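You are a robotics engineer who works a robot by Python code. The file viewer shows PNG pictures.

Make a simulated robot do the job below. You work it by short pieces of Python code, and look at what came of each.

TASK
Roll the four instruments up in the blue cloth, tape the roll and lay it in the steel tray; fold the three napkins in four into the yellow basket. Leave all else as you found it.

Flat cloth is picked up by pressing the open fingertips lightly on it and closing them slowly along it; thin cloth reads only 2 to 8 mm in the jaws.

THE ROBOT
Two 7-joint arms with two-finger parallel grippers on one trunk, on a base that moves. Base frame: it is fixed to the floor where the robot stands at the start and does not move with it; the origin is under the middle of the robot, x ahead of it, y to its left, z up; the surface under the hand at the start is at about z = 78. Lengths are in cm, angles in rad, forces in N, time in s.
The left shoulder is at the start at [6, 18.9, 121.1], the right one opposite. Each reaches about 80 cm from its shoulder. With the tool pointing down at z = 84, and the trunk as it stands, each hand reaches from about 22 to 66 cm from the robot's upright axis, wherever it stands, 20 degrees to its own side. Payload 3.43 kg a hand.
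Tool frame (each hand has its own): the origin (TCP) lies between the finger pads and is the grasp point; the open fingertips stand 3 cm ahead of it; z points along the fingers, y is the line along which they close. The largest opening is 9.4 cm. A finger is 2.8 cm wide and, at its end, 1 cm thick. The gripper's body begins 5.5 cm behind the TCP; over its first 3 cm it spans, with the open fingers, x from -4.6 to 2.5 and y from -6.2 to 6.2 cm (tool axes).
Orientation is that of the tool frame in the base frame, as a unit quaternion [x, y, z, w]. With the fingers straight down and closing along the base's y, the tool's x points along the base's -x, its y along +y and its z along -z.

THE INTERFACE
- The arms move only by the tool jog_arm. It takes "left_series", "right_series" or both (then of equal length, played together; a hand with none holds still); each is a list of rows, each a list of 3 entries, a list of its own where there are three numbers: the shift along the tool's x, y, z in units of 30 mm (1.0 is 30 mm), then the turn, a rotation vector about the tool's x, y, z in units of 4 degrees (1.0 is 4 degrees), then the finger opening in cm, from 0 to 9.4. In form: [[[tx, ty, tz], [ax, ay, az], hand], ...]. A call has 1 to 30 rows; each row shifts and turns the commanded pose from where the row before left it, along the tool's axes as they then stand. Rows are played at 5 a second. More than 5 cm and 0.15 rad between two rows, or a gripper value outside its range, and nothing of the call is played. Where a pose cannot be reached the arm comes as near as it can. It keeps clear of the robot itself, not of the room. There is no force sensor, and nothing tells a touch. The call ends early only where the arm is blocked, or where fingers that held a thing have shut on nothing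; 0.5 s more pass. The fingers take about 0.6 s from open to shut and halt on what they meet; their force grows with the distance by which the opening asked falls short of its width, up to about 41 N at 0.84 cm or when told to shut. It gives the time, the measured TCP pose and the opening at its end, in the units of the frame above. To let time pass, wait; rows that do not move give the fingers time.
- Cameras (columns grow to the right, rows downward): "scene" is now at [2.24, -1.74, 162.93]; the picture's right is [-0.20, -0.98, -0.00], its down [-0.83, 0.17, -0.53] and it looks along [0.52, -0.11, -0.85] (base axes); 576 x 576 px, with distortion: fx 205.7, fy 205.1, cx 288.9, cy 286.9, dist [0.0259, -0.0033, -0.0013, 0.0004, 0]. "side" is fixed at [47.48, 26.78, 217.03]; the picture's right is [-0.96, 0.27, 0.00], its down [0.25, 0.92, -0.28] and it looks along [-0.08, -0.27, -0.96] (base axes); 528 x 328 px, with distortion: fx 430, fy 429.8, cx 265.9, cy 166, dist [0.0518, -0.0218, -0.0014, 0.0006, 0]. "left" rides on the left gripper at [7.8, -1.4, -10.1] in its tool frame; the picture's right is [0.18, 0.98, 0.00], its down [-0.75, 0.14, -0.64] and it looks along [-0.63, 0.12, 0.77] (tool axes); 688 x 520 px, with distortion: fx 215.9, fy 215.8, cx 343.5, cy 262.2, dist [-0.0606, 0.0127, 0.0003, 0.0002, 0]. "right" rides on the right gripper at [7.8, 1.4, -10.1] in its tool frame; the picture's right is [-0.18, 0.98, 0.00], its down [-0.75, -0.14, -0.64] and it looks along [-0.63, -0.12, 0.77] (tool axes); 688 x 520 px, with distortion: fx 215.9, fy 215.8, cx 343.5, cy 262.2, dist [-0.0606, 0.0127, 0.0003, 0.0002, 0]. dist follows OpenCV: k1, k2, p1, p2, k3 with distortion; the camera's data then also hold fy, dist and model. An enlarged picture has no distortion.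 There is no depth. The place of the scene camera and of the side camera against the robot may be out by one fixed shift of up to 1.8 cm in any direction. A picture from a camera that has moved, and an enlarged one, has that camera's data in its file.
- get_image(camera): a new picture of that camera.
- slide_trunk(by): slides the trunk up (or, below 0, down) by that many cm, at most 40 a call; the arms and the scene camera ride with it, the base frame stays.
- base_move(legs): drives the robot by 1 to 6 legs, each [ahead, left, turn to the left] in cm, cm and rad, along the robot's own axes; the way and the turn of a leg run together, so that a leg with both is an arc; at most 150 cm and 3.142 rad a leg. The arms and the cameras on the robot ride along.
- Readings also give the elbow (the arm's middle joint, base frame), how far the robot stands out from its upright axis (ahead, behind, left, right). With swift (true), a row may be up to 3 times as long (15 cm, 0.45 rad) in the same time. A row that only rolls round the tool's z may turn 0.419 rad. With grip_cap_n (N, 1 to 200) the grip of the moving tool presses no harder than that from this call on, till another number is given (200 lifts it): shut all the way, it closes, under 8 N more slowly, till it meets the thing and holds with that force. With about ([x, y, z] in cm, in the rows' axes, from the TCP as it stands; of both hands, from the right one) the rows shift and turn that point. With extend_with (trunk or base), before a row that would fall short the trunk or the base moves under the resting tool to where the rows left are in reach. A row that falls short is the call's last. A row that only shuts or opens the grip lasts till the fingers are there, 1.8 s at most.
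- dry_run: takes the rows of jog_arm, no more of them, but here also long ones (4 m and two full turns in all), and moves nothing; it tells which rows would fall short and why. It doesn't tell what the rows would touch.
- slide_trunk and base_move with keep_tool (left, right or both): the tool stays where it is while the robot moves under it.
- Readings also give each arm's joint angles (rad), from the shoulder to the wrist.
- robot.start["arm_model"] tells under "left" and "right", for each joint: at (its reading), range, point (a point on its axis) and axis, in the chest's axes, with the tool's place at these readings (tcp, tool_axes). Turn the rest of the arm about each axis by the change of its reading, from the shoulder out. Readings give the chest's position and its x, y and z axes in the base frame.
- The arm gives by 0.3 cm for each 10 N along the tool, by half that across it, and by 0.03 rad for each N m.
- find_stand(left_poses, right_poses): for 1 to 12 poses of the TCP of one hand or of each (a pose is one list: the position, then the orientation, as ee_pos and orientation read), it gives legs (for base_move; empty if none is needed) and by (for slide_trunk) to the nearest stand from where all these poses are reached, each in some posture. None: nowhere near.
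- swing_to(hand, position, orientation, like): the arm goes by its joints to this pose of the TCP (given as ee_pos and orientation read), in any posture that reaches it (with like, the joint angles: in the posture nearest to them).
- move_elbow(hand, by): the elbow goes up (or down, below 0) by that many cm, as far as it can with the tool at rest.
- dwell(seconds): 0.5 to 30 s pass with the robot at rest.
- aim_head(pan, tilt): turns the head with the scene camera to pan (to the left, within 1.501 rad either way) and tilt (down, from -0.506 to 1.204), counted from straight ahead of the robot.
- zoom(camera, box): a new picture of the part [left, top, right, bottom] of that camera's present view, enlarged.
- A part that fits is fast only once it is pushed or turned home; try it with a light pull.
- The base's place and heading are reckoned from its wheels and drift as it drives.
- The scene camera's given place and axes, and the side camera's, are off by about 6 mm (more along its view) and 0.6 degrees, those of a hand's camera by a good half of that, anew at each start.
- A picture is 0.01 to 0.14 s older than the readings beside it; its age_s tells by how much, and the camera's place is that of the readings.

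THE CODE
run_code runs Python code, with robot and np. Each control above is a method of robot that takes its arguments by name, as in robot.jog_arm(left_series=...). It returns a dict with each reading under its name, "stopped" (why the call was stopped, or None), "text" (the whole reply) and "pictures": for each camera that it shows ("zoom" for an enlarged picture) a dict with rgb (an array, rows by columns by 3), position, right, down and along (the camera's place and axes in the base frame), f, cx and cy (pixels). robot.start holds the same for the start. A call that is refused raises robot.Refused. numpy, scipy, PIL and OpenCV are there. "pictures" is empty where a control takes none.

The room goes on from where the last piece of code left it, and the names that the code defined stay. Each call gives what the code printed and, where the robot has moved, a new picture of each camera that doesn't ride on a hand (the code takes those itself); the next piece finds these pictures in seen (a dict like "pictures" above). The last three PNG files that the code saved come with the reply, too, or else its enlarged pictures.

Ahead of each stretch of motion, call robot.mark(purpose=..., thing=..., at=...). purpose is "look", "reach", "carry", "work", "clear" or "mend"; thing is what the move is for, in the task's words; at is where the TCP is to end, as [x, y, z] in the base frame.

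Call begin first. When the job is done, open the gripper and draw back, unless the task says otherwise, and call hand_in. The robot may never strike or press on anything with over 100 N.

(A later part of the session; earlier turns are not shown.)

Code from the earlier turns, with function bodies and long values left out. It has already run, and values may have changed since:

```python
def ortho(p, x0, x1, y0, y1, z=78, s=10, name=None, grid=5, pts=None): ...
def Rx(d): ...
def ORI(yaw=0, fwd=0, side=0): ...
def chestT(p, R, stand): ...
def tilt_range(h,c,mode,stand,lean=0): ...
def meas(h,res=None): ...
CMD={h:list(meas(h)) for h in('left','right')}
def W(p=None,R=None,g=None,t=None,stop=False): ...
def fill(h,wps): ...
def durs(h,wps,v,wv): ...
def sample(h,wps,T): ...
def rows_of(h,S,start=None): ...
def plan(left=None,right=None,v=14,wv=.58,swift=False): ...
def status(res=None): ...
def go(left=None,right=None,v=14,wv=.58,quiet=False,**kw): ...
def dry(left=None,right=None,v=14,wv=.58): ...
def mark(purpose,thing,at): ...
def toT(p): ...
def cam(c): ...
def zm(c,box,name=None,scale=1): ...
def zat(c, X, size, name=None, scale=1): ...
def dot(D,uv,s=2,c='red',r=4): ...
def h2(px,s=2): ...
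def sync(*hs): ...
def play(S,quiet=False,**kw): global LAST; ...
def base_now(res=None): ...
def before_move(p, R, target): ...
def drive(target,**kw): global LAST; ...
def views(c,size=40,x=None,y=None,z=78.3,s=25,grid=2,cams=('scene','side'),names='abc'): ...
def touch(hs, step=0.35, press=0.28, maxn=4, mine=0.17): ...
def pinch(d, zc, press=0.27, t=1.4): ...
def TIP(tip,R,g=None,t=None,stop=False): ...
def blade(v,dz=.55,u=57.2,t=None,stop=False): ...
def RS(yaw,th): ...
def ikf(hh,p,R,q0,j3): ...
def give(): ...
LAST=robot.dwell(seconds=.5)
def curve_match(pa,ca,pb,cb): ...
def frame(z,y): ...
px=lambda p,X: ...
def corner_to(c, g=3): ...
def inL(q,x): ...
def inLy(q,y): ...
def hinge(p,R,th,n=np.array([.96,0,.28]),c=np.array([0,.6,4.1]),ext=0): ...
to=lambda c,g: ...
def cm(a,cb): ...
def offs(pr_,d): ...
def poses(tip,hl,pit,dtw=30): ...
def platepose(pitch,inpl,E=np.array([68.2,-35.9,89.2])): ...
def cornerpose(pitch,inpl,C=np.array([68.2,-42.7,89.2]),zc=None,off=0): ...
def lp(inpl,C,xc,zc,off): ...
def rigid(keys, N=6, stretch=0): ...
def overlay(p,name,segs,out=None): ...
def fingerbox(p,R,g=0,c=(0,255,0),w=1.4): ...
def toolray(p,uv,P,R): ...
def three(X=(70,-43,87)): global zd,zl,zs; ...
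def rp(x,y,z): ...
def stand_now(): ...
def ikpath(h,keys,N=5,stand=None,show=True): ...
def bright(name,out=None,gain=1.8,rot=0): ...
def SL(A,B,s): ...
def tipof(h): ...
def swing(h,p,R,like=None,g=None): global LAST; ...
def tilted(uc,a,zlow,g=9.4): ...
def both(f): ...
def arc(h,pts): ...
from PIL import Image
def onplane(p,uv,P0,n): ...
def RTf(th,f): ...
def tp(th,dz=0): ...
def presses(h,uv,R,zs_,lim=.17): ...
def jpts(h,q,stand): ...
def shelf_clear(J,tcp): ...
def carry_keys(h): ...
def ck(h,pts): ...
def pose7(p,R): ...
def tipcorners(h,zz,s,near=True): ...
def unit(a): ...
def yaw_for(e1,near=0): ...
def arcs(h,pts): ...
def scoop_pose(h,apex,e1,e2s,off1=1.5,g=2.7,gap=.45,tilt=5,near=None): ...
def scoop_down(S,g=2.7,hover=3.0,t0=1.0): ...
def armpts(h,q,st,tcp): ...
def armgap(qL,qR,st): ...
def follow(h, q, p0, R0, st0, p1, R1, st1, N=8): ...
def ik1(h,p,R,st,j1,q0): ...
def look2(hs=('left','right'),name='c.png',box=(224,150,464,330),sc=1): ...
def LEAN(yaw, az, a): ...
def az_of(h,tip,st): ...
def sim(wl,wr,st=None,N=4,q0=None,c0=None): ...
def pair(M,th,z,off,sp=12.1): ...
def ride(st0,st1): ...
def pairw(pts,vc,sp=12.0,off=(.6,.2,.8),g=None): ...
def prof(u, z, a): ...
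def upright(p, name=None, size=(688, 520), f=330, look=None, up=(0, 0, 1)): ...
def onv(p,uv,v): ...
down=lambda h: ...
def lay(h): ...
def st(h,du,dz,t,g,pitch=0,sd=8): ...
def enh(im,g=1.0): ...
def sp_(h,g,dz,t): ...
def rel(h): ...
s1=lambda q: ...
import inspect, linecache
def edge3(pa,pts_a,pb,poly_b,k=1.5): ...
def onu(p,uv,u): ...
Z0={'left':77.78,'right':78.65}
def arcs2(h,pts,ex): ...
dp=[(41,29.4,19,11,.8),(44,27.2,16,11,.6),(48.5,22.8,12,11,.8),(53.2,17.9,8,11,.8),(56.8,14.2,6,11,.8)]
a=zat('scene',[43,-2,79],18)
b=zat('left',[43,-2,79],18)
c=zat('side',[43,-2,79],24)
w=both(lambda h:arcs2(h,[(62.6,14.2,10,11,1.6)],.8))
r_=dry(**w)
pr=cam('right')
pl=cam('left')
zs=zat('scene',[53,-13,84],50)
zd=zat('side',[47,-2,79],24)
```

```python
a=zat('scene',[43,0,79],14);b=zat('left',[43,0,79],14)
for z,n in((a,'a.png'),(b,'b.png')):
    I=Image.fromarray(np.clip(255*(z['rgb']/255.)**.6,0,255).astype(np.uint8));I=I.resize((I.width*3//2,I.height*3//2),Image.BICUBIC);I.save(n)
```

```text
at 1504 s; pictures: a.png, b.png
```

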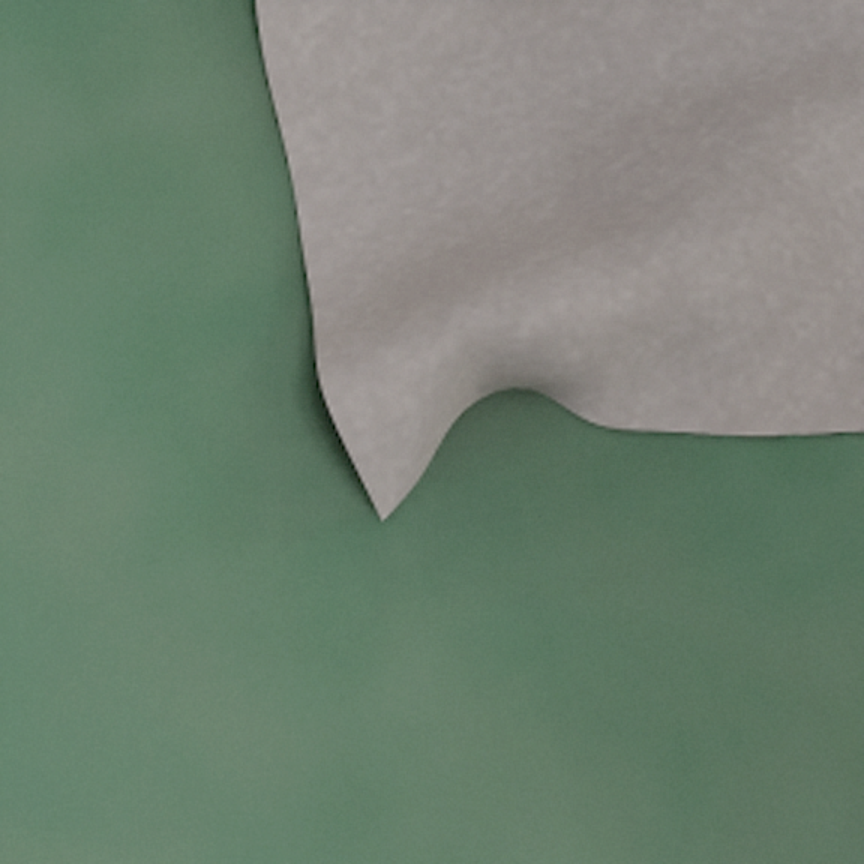

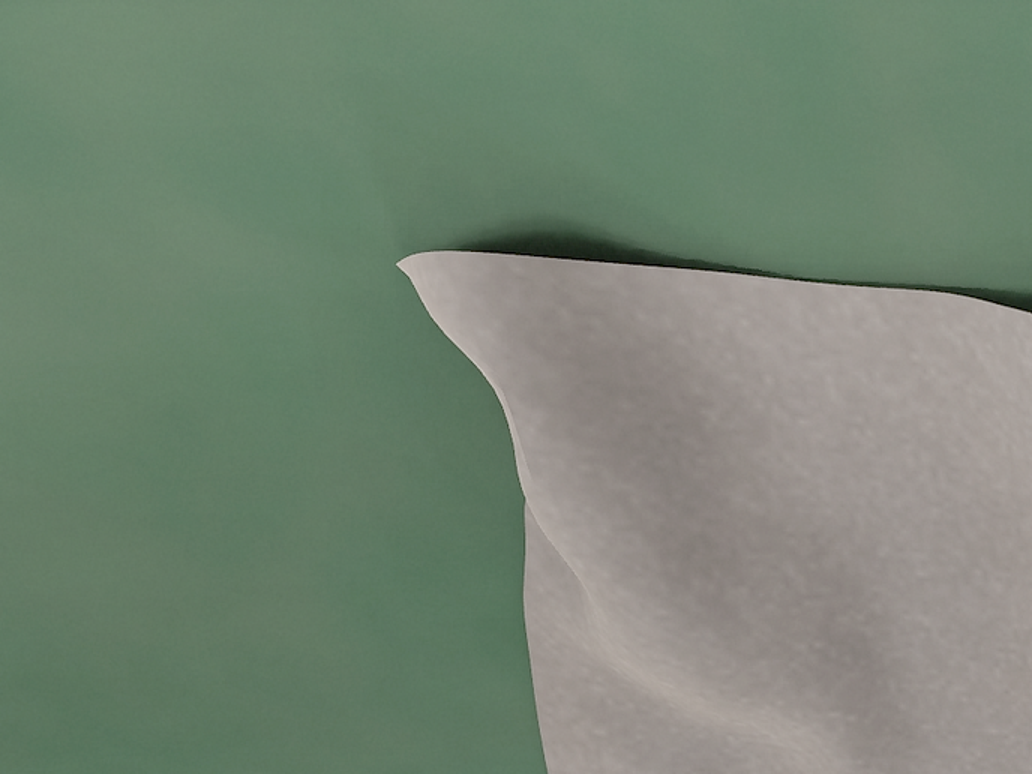

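```python
V={'left':1.1,'right':-28.7};DU={'left':0,'right':.3}
def f(h): return arcs2(h,[(59,14.6,10,11,.8)],.8)+arcs2(h,[(55.2,13.2,11,11,.8)],.6)+arcs2(h,[(51.3,9.4,12,11,.8)],.4)+arcs2(h,[(47.4,5.2,13,11,.8)],.2)
w=both(f);sim(w['left'],w['right']);r_=dry(**w);assert 'every row' in r_['text']
mark('work','grey napkin',[44.5,-28,83])
go(**w)
ps=cam('scene');pd_=cam('side');pr=cam('right');pl=cam('left');zs=zat('scene',[49,-13,80],46)
Image.fromarray(enh(zs['rgb'],.6)).resize((1000,1000),Image.LANCZOS).save('a.png')
Image.fromarray(np.hstack([enh(ortho(pl,35,62,-16,8,z=77.9,s=26,grid=2),.5),enh(ortho(pr,35,62,-34,-10,z=78.8,s=26,grid=2),.5)])).save('b.png')
look2(name='c.png',box=(194,100,494,325))
```

```text
L [-0.38  1.11 -0.1   1.45 -0.41  0.64 -0.87] 0.0 R [-0.01  0.95  0.03  1.55 -0.59  0.5  -1.09] 0.0 gap 9.9 shelf [np.float64(17.4), np.float64(16.9)]
L [-0.41  1.03 -0.03  1.61 -0.55  0.5  -0.68] 0.0 R [-0.01  0.85  0.15  1.69 -0.84  0.37 -0.82] 0.0 gap 9.9 shelf [np.float64(21.6), np.float64(21.1)]
L [-0.46  1.    0.1   1.7  -0.84  0.36 -0.33] 0.0 R [-0.01  0.72  0.5   1.62 -1.29  0.28 -0.35] 0.0 gap 9.9 shelf [np.float64(26.5), np.float64(26.0)]
L [-0.51  0.93  0.39  1.62 -1.25  0.29  0.15] 0.0 R [-0.01  0.56  0.98  1.39 -1.65  0.27  0.01] 0.0 gap 9.9 shelf [np.float64(31.6), np.float64(31.1)]
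16 rows; every row is in reach
l p [46.77  0.62 85.91] err [0.04 0.08 0.06] aerr 0.006 g 0.2 q [-0.51  0.97  0.3   1.71 -1.36  0.28  0.26] elb [ 35.   1. 132.]
r p [ 46.98 -27.79  86.91] err [-0.05  0.11  0.05] aerr 0.004 g 0.17 q [-0.01  0.54  0.98  1.42 -1.71  0.27  0.08] elb [ 33. -22. 132.]
t 1507.3 stopped None base [2.76, -3.88, -0.149] chest [3.17, -3.81, 121.13]
at 1507 s; pictures: scene, side, a.png, b.png, c.png
```

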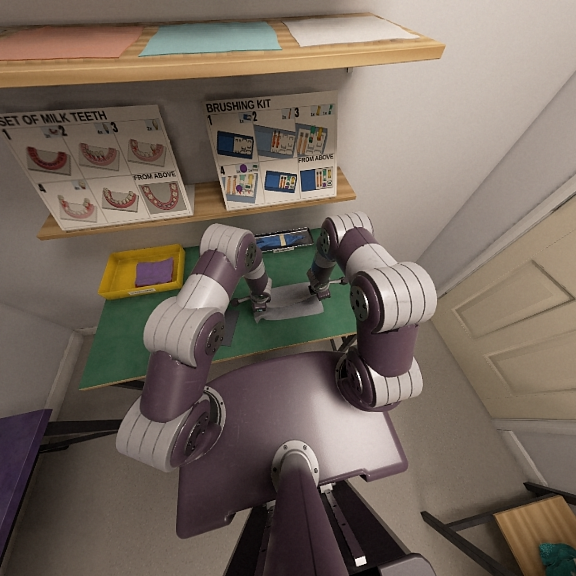

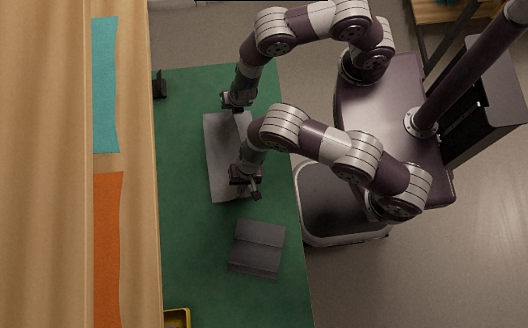

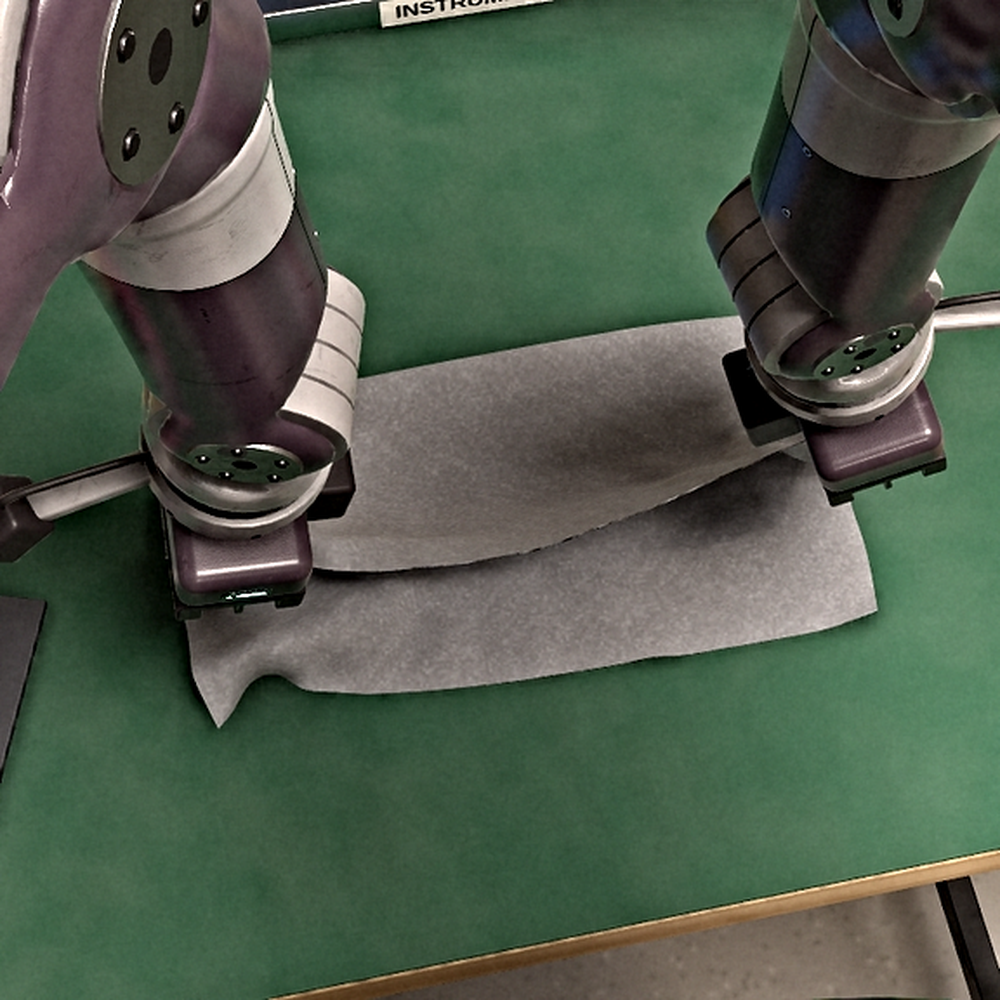

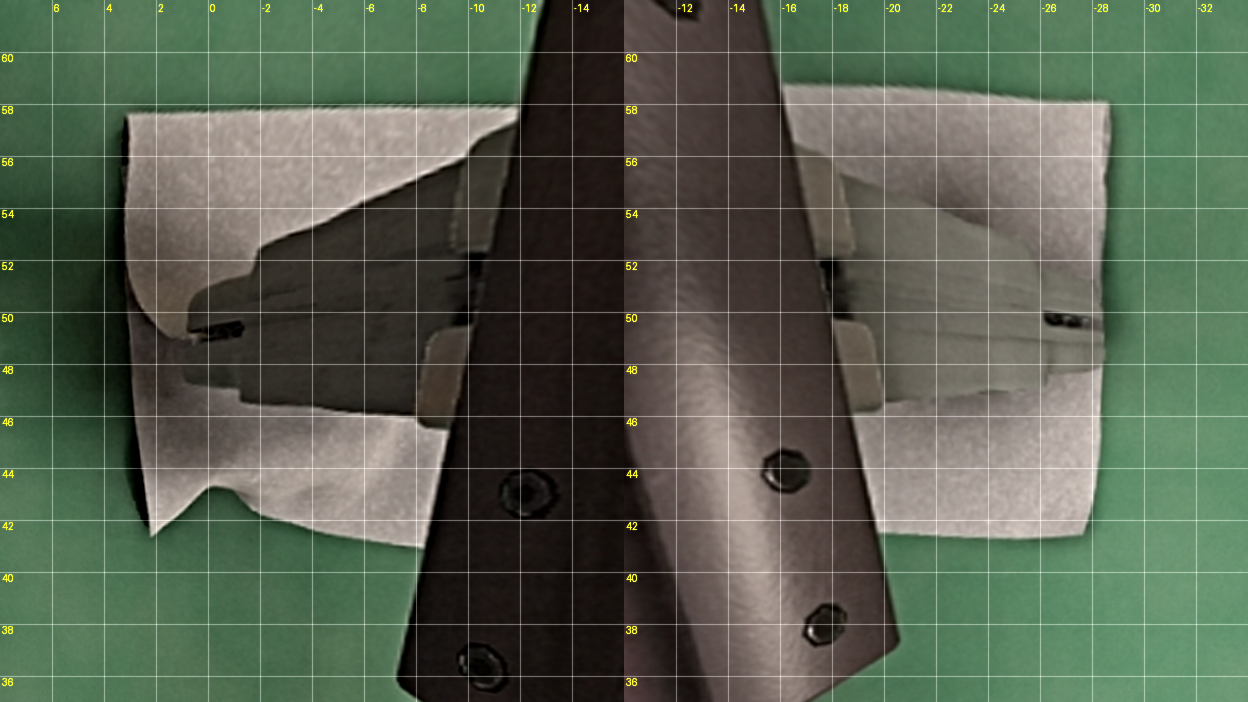

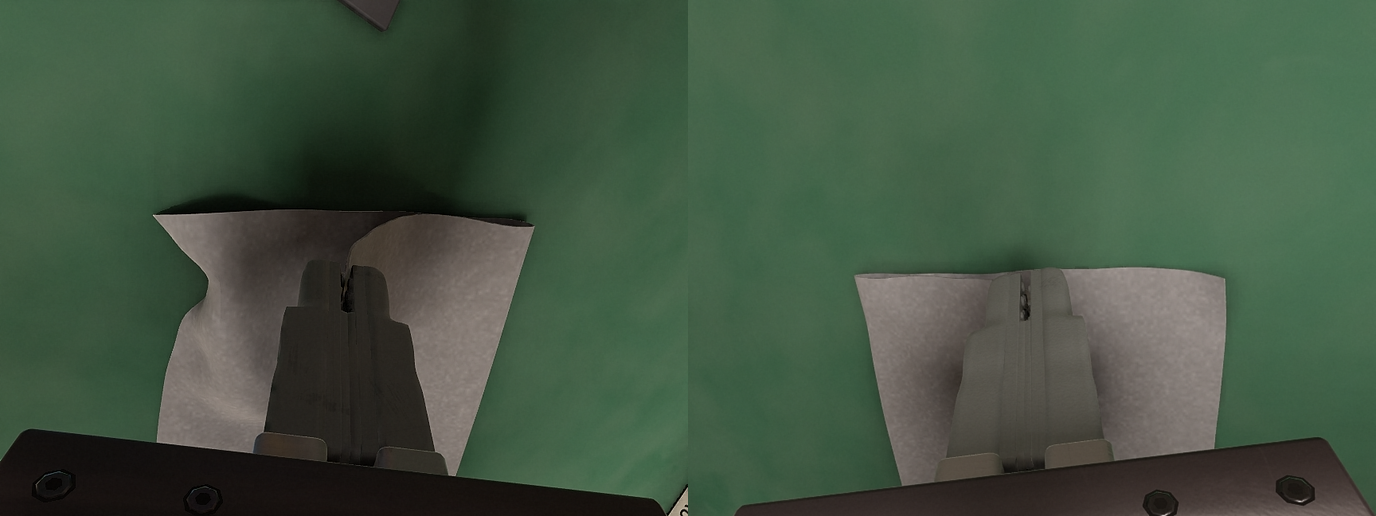

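```python
V={'left':1.2,'right':-28.5};DU={'left':0,'right':.1}
def lay(h):
    ex=.3 if h=='left' else 0
    w=arcs2(h,[(45.5,2.9+ex,13,11,.6),(44.2,1.0+ex,13,11,.6)],0);w[-1]['stop']=True
    a=arcs2(h,[(43.6,1.0+ex,13,11,.5),(41.6,1.0+ex,11,11,.7),(41.0,4.5,8,11,.6),(42,8,6,11,.6)],0)
    for x in a: x['g']=1.8
    return w+a
w=both(lay);sim(w['left'],w['right']);r_=dry(**w);assert 'every row' in r_['text']
mark('clear','grey napkin',[42,-28,89.5])
go(**w)
ps=cam('scene');pd_=cam('side');pr=cam('right');pl=cam('left');zs=zat('scene',[49,-13,80],46)
Image.fromarray(enh(zs['rgb'],.6)).resize((1000,1000),Image.LANCZOS).save('a.png')
Image.fromarray(np.hstack([enh(ortho(pl,35,62,-16,8,z=77.9,s=26,grid=2),.5),enh(ortho(pr,35,62,-34,-10,z=78.8,s=26,grid=2),.5)])).save('b.png')
look2(name='c.png',box=(194,100,494,325))
```

```text
L [-0.53  0.96  0.42  1.64 -1.49  0.28  0.42] 0.0 R [-0.02  0.54  1.14  1.29 -1.81  0.28  0.19] 0.0 gap 9.8 shelf [np.float64(33.9), np.float64(33.7)]
L [-0.55  0.96  0.53  1.56 -1.59  0.28  0.54] 0.0 R [-0.02  0.54  1.26  1.2  -1.88  0.29  0.26] 0.0 gap 9.5 shelf [np.float64(35.6), np.float64(35.5)]
L [-0.56  0.94  0.57  1.56 -1.62  0.28  0.58] 0.0 R [-0.02  0.51  1.3   1.2  -1.9   0.29  0.28] 0.0 gap 9.5 shelf [np.float64(36.1), np.float64(36.0)]
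L [-0.58  0.92  0.58  1.6  -1.6   0.26  0.59] 0.0 R [-0.02  0.48  1.31  1.24 -1.89  0.29  0.29] 0.0 gap 9.1 shelf [np.float64(37.2), np.float64(37.2)]
L [-0.57  0.92  0.36  1.79 -1.37  0.24  0.36] 0.0 R [-0.02  0.46  1.1   1.49 -1.74  0.28  0.14] 0.0 gap 9.1 shelf [np.float64(36.1), np.float64(36.0)]
L [-0.54  0.95  0.11  1.94 -0.99  0.26 -0.05] 0.0 R [-0.02  0.52  0.8   1.7  -1.52  0.28 -0.07] 0.0 gap 9.6 shelf [np.float64(33.9), np.float64(33.8)]
19 rows; every row is in reach
l p [41.83  0.73 88.77] err [0.14 0.1  0.06] aerr 0.003 g 1.75 q [-0.55  0.94  0.12  1.96 -1.03  0.26 -0.01] elb [ 34.   1. 135.]
r p [ 41.79 -27.64  89.49] err [-0.    0.04 -0.03] aerr 0.003 g 1.82 q [-0.02  0.48  0.85  1.69 -1.54  0.28 -0.05] elb [ 33. -22. 136.]
t 1517.0 stopped None base [2.76, -3.88, -0.149] chest [3.16, -3.82, 121.13]
at 1517 s; pictures: scene, side, a.png, b.png, c.png
```

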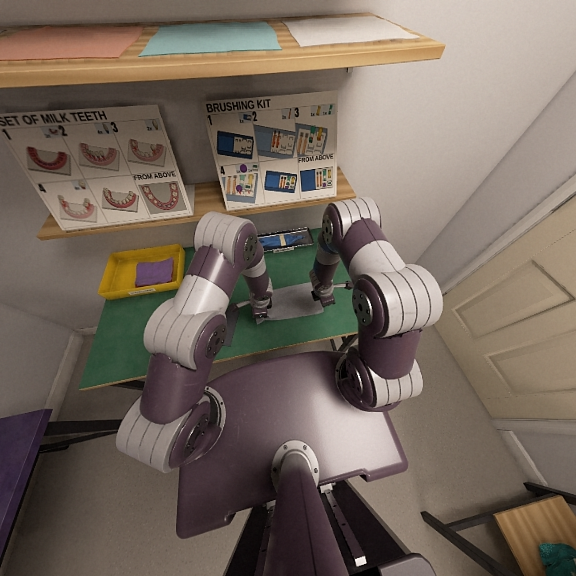

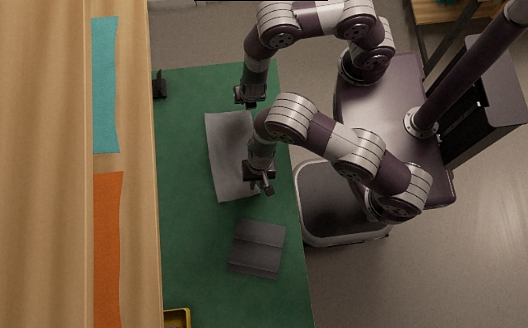

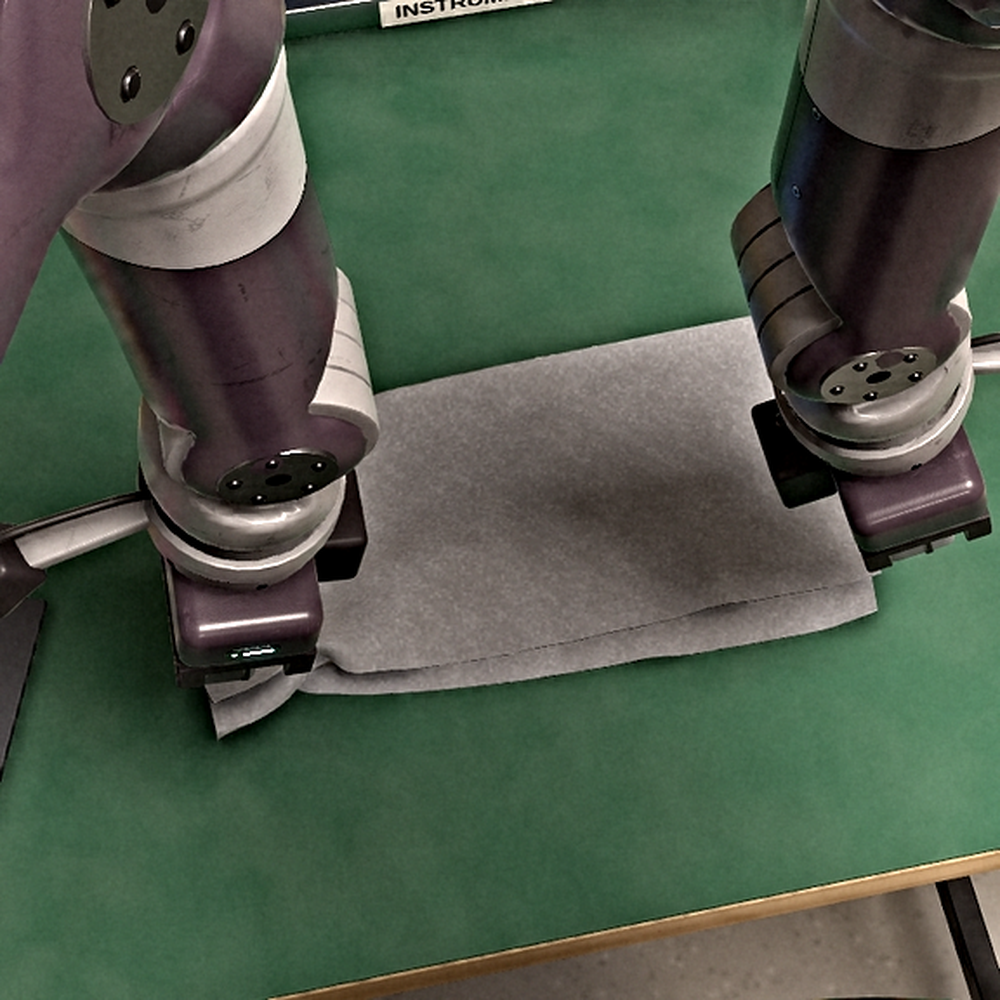

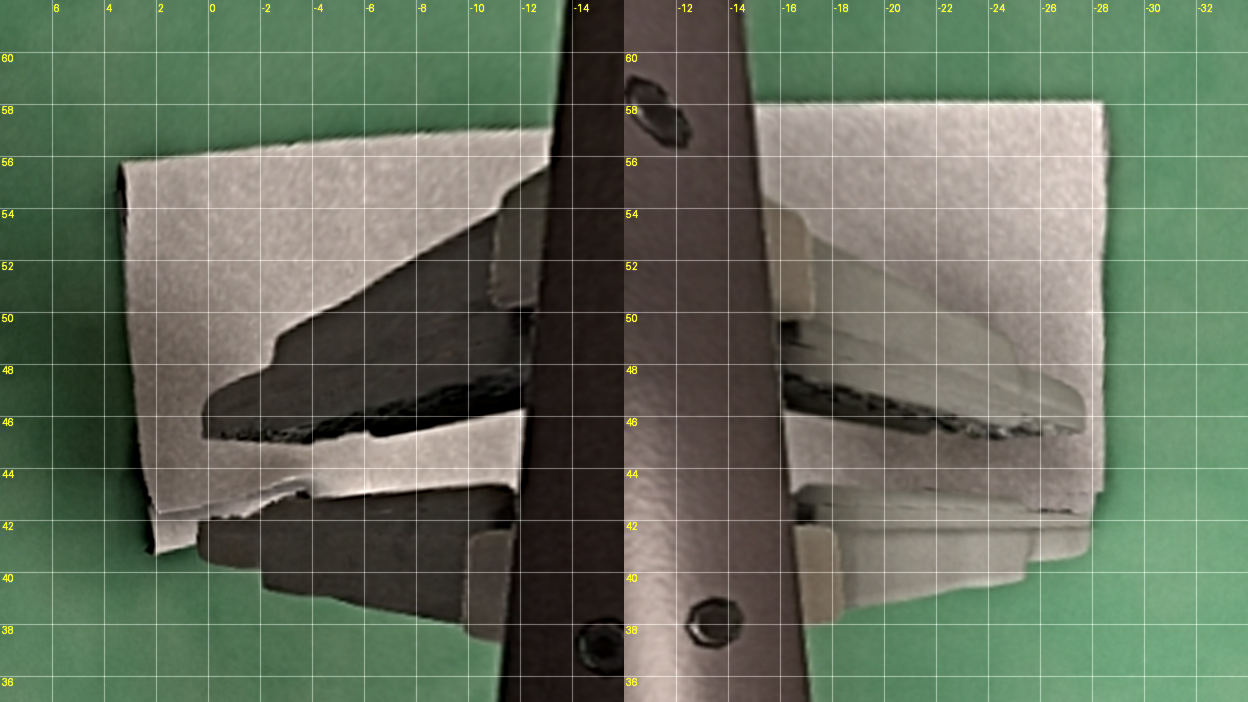

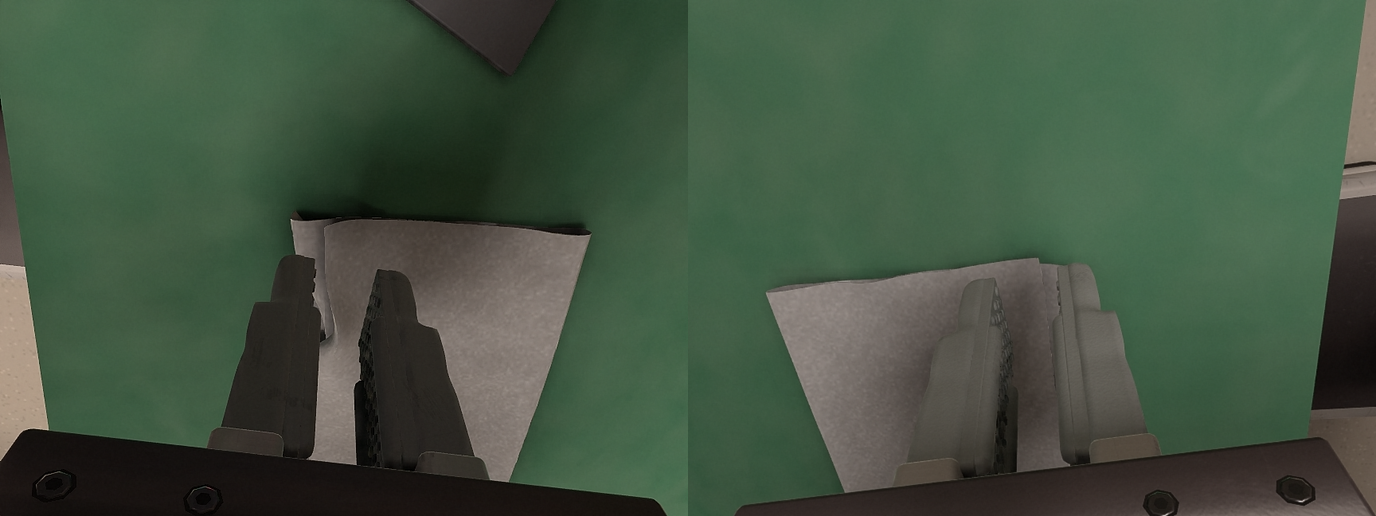

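```python
import re
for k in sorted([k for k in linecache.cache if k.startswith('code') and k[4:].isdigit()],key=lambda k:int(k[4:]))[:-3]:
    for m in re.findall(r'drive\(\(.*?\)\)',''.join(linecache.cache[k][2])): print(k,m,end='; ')
print();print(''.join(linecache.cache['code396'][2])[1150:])
print(LAST['text'])
Image.fromarray(np.array(ortho(cam('scene'),-30,60,-60,70,z=20,s=7,grid=10))).save('a.png')
```

```text
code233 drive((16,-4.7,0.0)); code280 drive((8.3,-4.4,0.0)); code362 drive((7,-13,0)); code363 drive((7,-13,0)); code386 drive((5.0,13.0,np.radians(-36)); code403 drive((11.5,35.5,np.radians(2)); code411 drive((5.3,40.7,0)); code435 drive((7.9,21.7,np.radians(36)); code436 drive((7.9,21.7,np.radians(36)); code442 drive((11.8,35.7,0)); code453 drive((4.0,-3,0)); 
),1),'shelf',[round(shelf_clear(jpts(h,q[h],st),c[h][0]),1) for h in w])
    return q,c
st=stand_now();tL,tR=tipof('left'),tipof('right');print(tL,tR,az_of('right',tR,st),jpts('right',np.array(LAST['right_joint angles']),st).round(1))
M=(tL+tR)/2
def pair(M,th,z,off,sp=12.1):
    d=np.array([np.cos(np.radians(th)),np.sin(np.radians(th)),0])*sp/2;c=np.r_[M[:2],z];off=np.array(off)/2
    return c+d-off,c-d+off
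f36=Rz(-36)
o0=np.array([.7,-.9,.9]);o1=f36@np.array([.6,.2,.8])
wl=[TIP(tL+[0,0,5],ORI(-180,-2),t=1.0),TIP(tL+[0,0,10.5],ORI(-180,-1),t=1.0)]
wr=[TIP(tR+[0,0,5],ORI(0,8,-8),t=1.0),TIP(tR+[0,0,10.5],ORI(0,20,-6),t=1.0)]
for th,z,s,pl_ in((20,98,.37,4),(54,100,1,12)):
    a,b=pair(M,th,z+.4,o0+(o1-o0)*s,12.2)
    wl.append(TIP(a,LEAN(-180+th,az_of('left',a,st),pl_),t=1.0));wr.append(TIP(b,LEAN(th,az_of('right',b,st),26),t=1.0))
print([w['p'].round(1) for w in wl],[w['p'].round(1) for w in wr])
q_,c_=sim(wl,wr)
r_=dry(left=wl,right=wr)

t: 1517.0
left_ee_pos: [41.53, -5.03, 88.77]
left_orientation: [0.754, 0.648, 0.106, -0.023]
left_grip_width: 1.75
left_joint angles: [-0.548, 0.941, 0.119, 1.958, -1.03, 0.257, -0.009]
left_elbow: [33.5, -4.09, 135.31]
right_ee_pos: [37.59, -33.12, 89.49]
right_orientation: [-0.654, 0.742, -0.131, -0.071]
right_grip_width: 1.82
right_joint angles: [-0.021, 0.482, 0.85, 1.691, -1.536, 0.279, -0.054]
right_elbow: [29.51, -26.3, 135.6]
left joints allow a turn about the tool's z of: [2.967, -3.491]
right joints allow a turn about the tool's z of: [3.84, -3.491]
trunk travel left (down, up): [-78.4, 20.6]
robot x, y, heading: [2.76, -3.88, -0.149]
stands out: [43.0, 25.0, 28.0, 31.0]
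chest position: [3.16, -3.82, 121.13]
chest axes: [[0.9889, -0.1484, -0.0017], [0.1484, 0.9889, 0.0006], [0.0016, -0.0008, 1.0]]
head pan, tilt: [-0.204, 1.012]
at 1517 s; pictures: a.png
```

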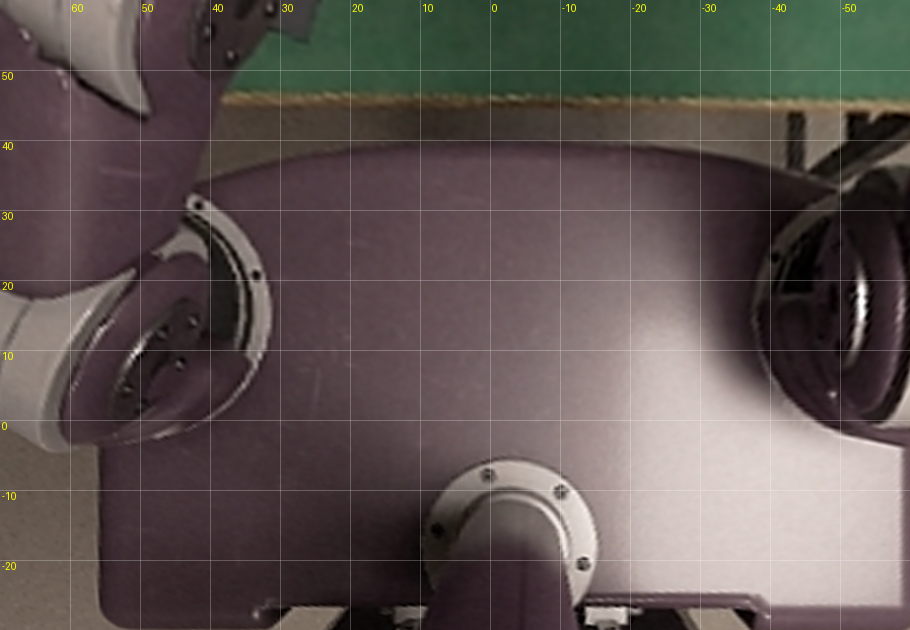

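```python
mark('reach','grey napkin',[49,-12.7,81])
drive((11.5,12.8,np.radians(-36)))
for h in CMD: CMD[h][2]=1.8
wl=[TIP([53,-3,86.5],ORI(-155,0,5),4.5,t=1.2),TIP([55.0,-12.3,83.5],ORI(-180,-3),4.5,t=1.6)]
wr=[TIP([38,-20,87],ORI(28,3,-8),5.0,t=1.2),TIP([42.6,-13.0,84.2],ORI(0,4),5.0,t=1.6)]
print(tipof('left'),tipof('right'));sim(wl,wr);r_=dry(left=wl,right=wr)
```

```text
base now [11.98  12.758 -0.619] None
l p [45.45 -5.87 88.69] err [0. 0. 0.] aerr 0.000 g 1.75 q [-0.55  0.94  0.12  1.96 -1.03  0.26 -0.  ] elb [ 39.  -1. 135.]
r p [ 29.19 -29.11  89.5 ] err [0. 0. 0.] aerr 0.000 g 1.82 q [-0.02  0.48  0.85  1.69 -1.53  0.28 -0.05] elb [ 25. -19. 136.]
t 1519.5 stopped None base [13.62, 10.99, -0.757] chest [13.43, 10.89, 121.14]
[46.03507429 -5.58441074 85.76181124] [ 28.97960548 -29.97042216  86.63230287]
L [-0.25  1.07 -0.11  1.93 -0.17  0.33 -1.67] 0.0 R [-0.28  0.59  0.64  1.75 -1.04  0.13  0.2 ] 0.0 gap 10.8 shelf [np.float64(20.6), np.float64(36.7)]
L [-0.3   1.31 -0.19  1.54  0.08  0.52 -2.3 ] 0.0 R [-0.42  0.9   0.29  1.81  0.18  0.08 -0.38] 0.0 gap 3.9 shelf [np.float64(17.6), np.float64(32.7)]
14 rows; every row is in reach
at 1519 s; pictures: scene, side
```

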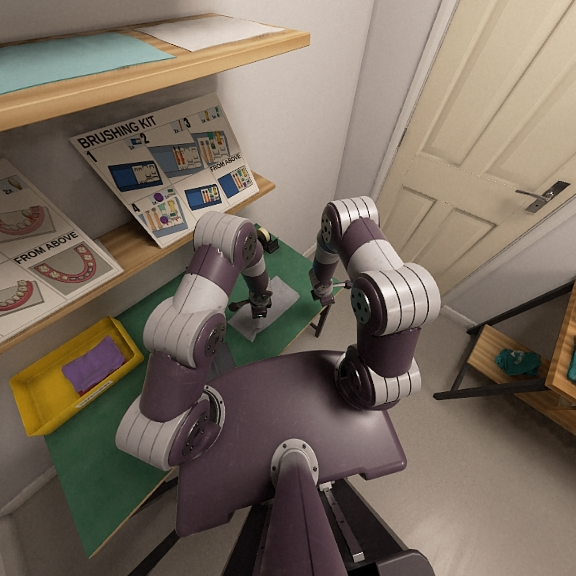

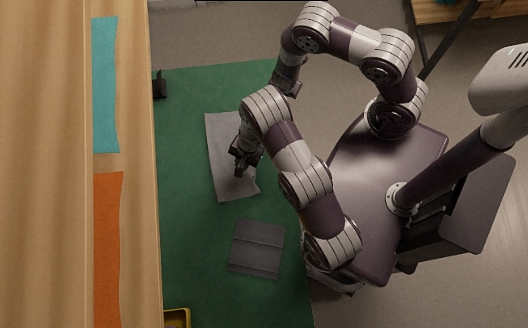

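```python
wl[0]['t']=wr[0]['t']=1.4;wl[1]['t']=wr[1]['t']=1.8
r_=dry(left=wl,right=wr);assert 'every row' in r_['text']
go(left=wl,right=wr)
pl=cam('left');pr=cam('right')
Image.fromarray(enh(ortho(pl,36,62,-34,8,z=78.1,s=28,grid=2),.6)).save('a.png');Image.fromarray(enh(ortho(pr,36,62,-34,8,z=78.9,s=28,grid=2),.6)).save('b.png')
Image.fromarray(enh(ortho(pr,38,48,-22,-4,z=78.85,s=60,grid=1),.8)).save('c.png')
```

```text
16 rows; every row is in reach
l p [ 55.12 -12.31  86.5 ] err [-0.04 -0.01  0.  ] aerr 0.003 g 4.55 q [-0.29  1.3  -0.21  1.57  0.08  0.51 -2.3 ] elb [ 46.   0. 130.]
r p [ 42.41 -12.96  87.14] err [ 0.02  0.04 -0.05] aerr 0.001 g 5.02 q [-0.43  1.02  0.05  1.95  0.2   0.06 -0.38] elb [ 34. -12. 134.]
t 1524.0 stopped None base [13.62, 10.99, -0.755] chest [13.51, 10.9, 121.13]
at 1524 s; pictures: scene, side, a.png, b.png, c.png
```

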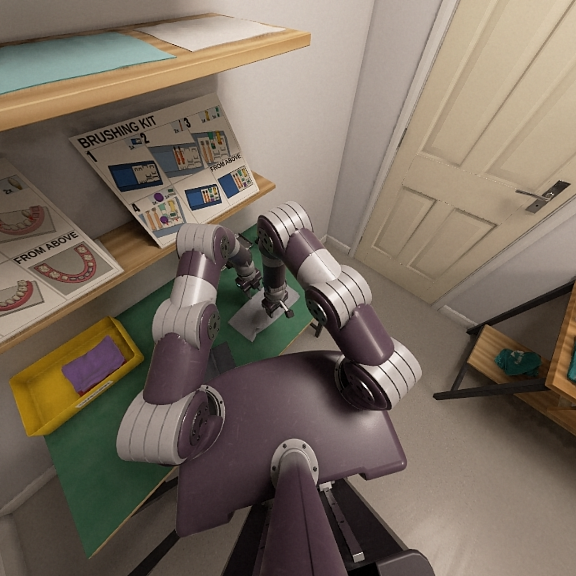

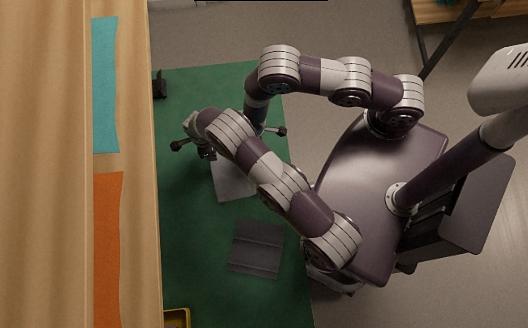

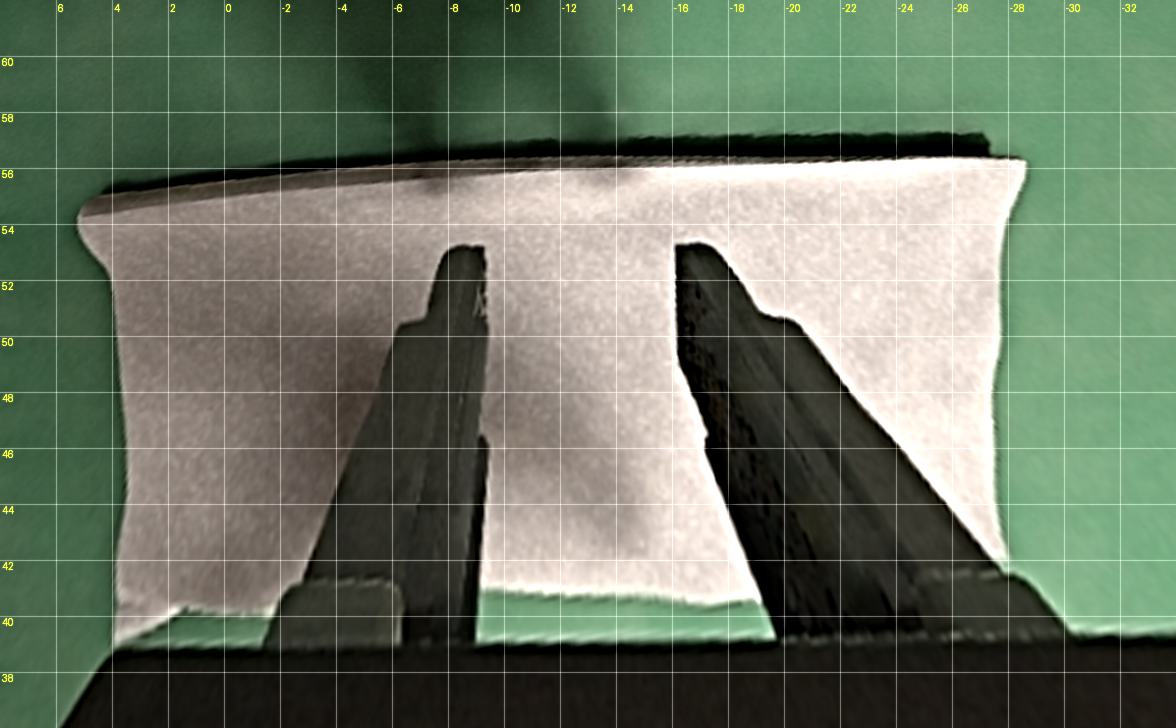

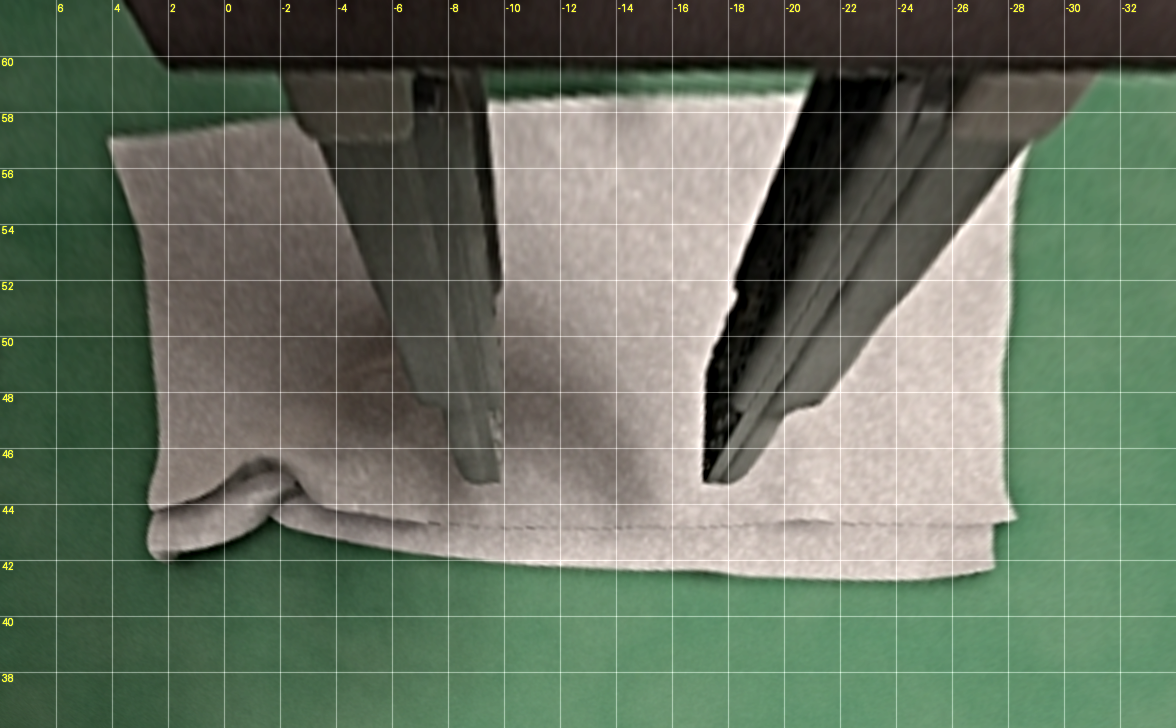

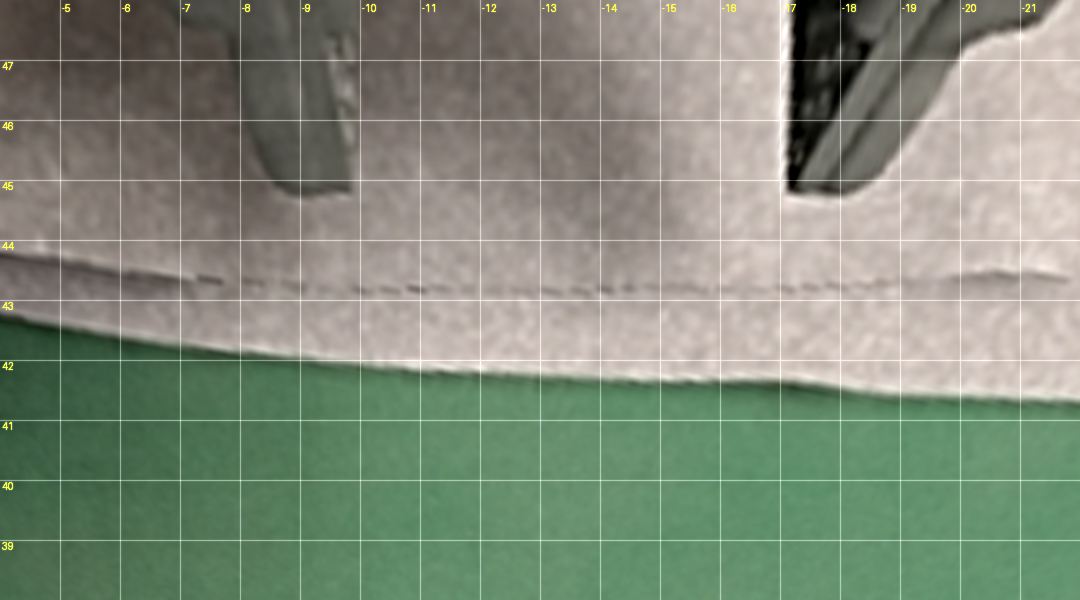

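```python
RL=ORI(-180,-2);RR=ORI(0,5)
wl=[TIP([54.4,-11.85,Z0['left']+1.8],RL,4.5,t=.8),TIP([54.4,-11.85,Z0['left']+.2],RL,t=.7),W(t=.2)]
wr=[TIP([43.3,-12.5,Z0['right']+1.8],RR,5.0,t=.8),TIP([43.3,-12.5,Z0['right']+.2],RR,t=.7),W(t=.2)]
sim(wl[:2],wr[:2]);r_=dry(left=wl,right=wr);assert 'every row' in r_['text']
mark('reach','grey napkin',[43.1,-12.5,81.6])
go(left=wl,right=wr)
zc=touch(['left','right'],step=.2,maxn=5,mine=.19);status()
Image.fromarray(enh(zat('right',[43,-12.5,78.8],10)['rgb'])).save('a.png');Image.fromarray(enh(zat('left',[54.5,-11.9,78],10)['rgb'])).save('b.png')
```

```text
L [-0.31  1.4  -0.19  1.52  0.07  0.44 -2.27] 0.0 R [-0.43  0.97  0.39  1.67  0.45  0.04 -0.63] 0.0 gap 2.7 shelf [np.float64(19.5), np.float64(32.8)]
L [-0.31  1.44 -0.19  1.48  0.07  0.43 -2.28] 0.0 R [-0.43  0.98  0.46  1.58  0.48  0.04 -0.66] 0.0 gap 2.6 shelf [np.float64(20.0), np.float64(33.2)]
9 rows; every row is in reach
l p [ 54.4  -11.9   81.21] err [-0.1  -0.05  0.23] aerr 0.004 g 4.52 q [-0.3   1.42 -0.17  1.49  0.07  0.43 -2.28] elb [ 47.  -1. 125.]
r p [ 42.98 -12.55  81.8 ] err [-0.06 -0.05 -0.04] aerr 0.007 g 5.02 q [-0.44  1.01  0.39  1.62  0.37  0.04 -0.55] elb [ 35. -11. 129.]
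t 1526.0 stopped None base [13.61, 10.99, -0.757] chest [13.42, 10.9, 121.14]
touch {'left': 81.22, 'right': 81.73} {'left': 0.24, 'right': 0.29}
l p [ 54.39 -11.89  81.22] err [-0.11 -0.04  0.24] aerr 0.004 g 4.55 q [-0.3   1.42 -0.17  1.48  0.07  0.43 -2.28] elb [ 47.  -1. 125.]
r p [ 42.99 -12.54  81.73] err [-0.05 -0.04  0.29] aerr 0.007 g 5.02 q [-0.44  1.01  0.4   1.62  0.37  0.04 -0.55] elb [ 35. -11. 129.]
t 1527.0 stopped None base [13.62, 10.99, -0.757] chest [13.37, 10.93, 121.15]
at 1527 s; pictures: scene, side, a.png, b.png
```

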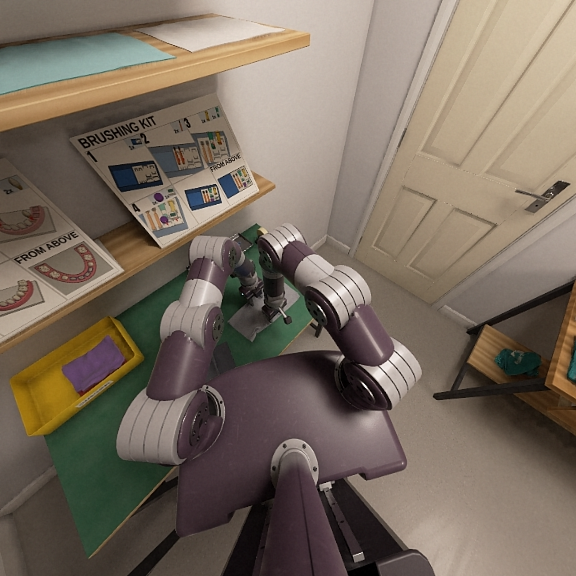

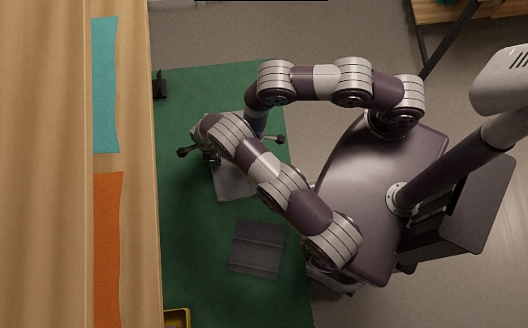

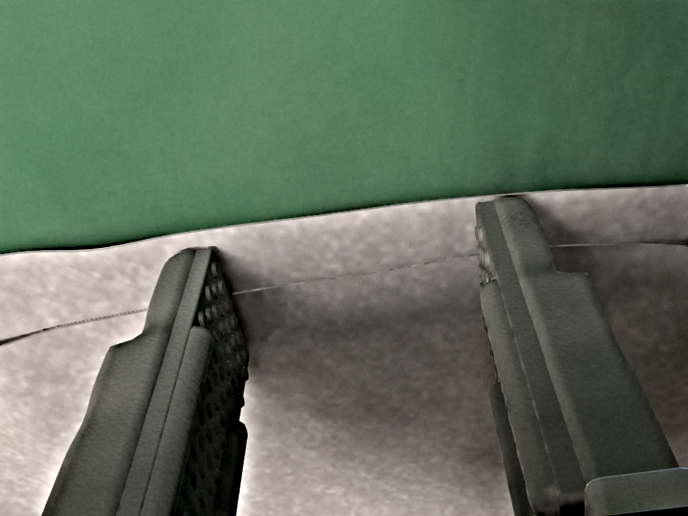

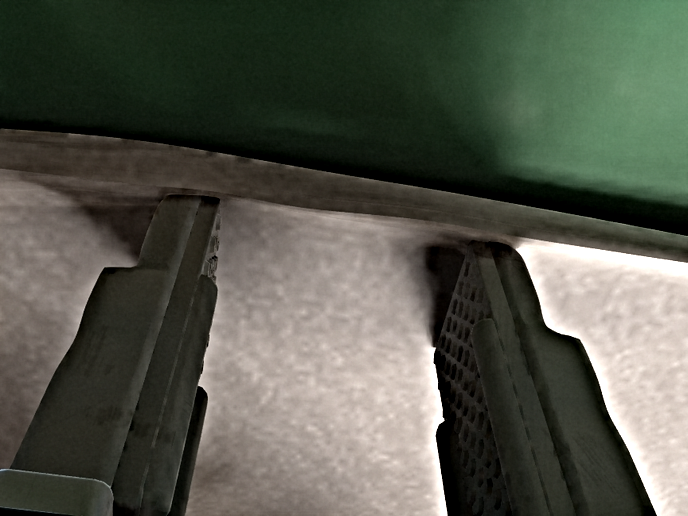

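```python
try: pinch({'left':[0,0],'right':[0.05,0]},{'left':zc['left']-.05,'right':zc['right']},press=.3,t=2.2)
except RuntimeError as e: print(e)
for h in CMD: CMD[h][2]=0
look2(name='b.png')
pl=cam('left');pr=cam('right')
Image.fromarray(np.vstack([enh(ortho(pl,46,60,-34,8,z=78.1,s=28,grid=2),.6),enh(ortho(pr,38,52,-34,8,z=78.9,s=28,grid=2),.6)])).save('c.png')
Image.fromarray(enh(zat('right',[43,-12.5,78.8],8)['rgb'])).save('a.png')
```

```text
l p [ 54.43 -11.8   80.97] err [-0.08  0.05  0.1 ] aerr 0.004 g 0.0 q [-0.3   1.42 -0.17  1.48  0.07  0.42 -2.28] elb [ 47.  -1. 125.]
r p [ 42.99 -12.46  81.74] err [-0.1   0.04  0.31] aerr 0.007 g 0.23 q [-0.44  0.99  0.44  1.59  0.39  0.03 -0.56] elb [ 35. -11. 129.]
t 1532.9 stopped None base [13.62, 10.99, -0.755] chest [13.43, 10.96, 121.15]
at 1533 s; pictures: scene, side, b.png, c.png, a.png
```

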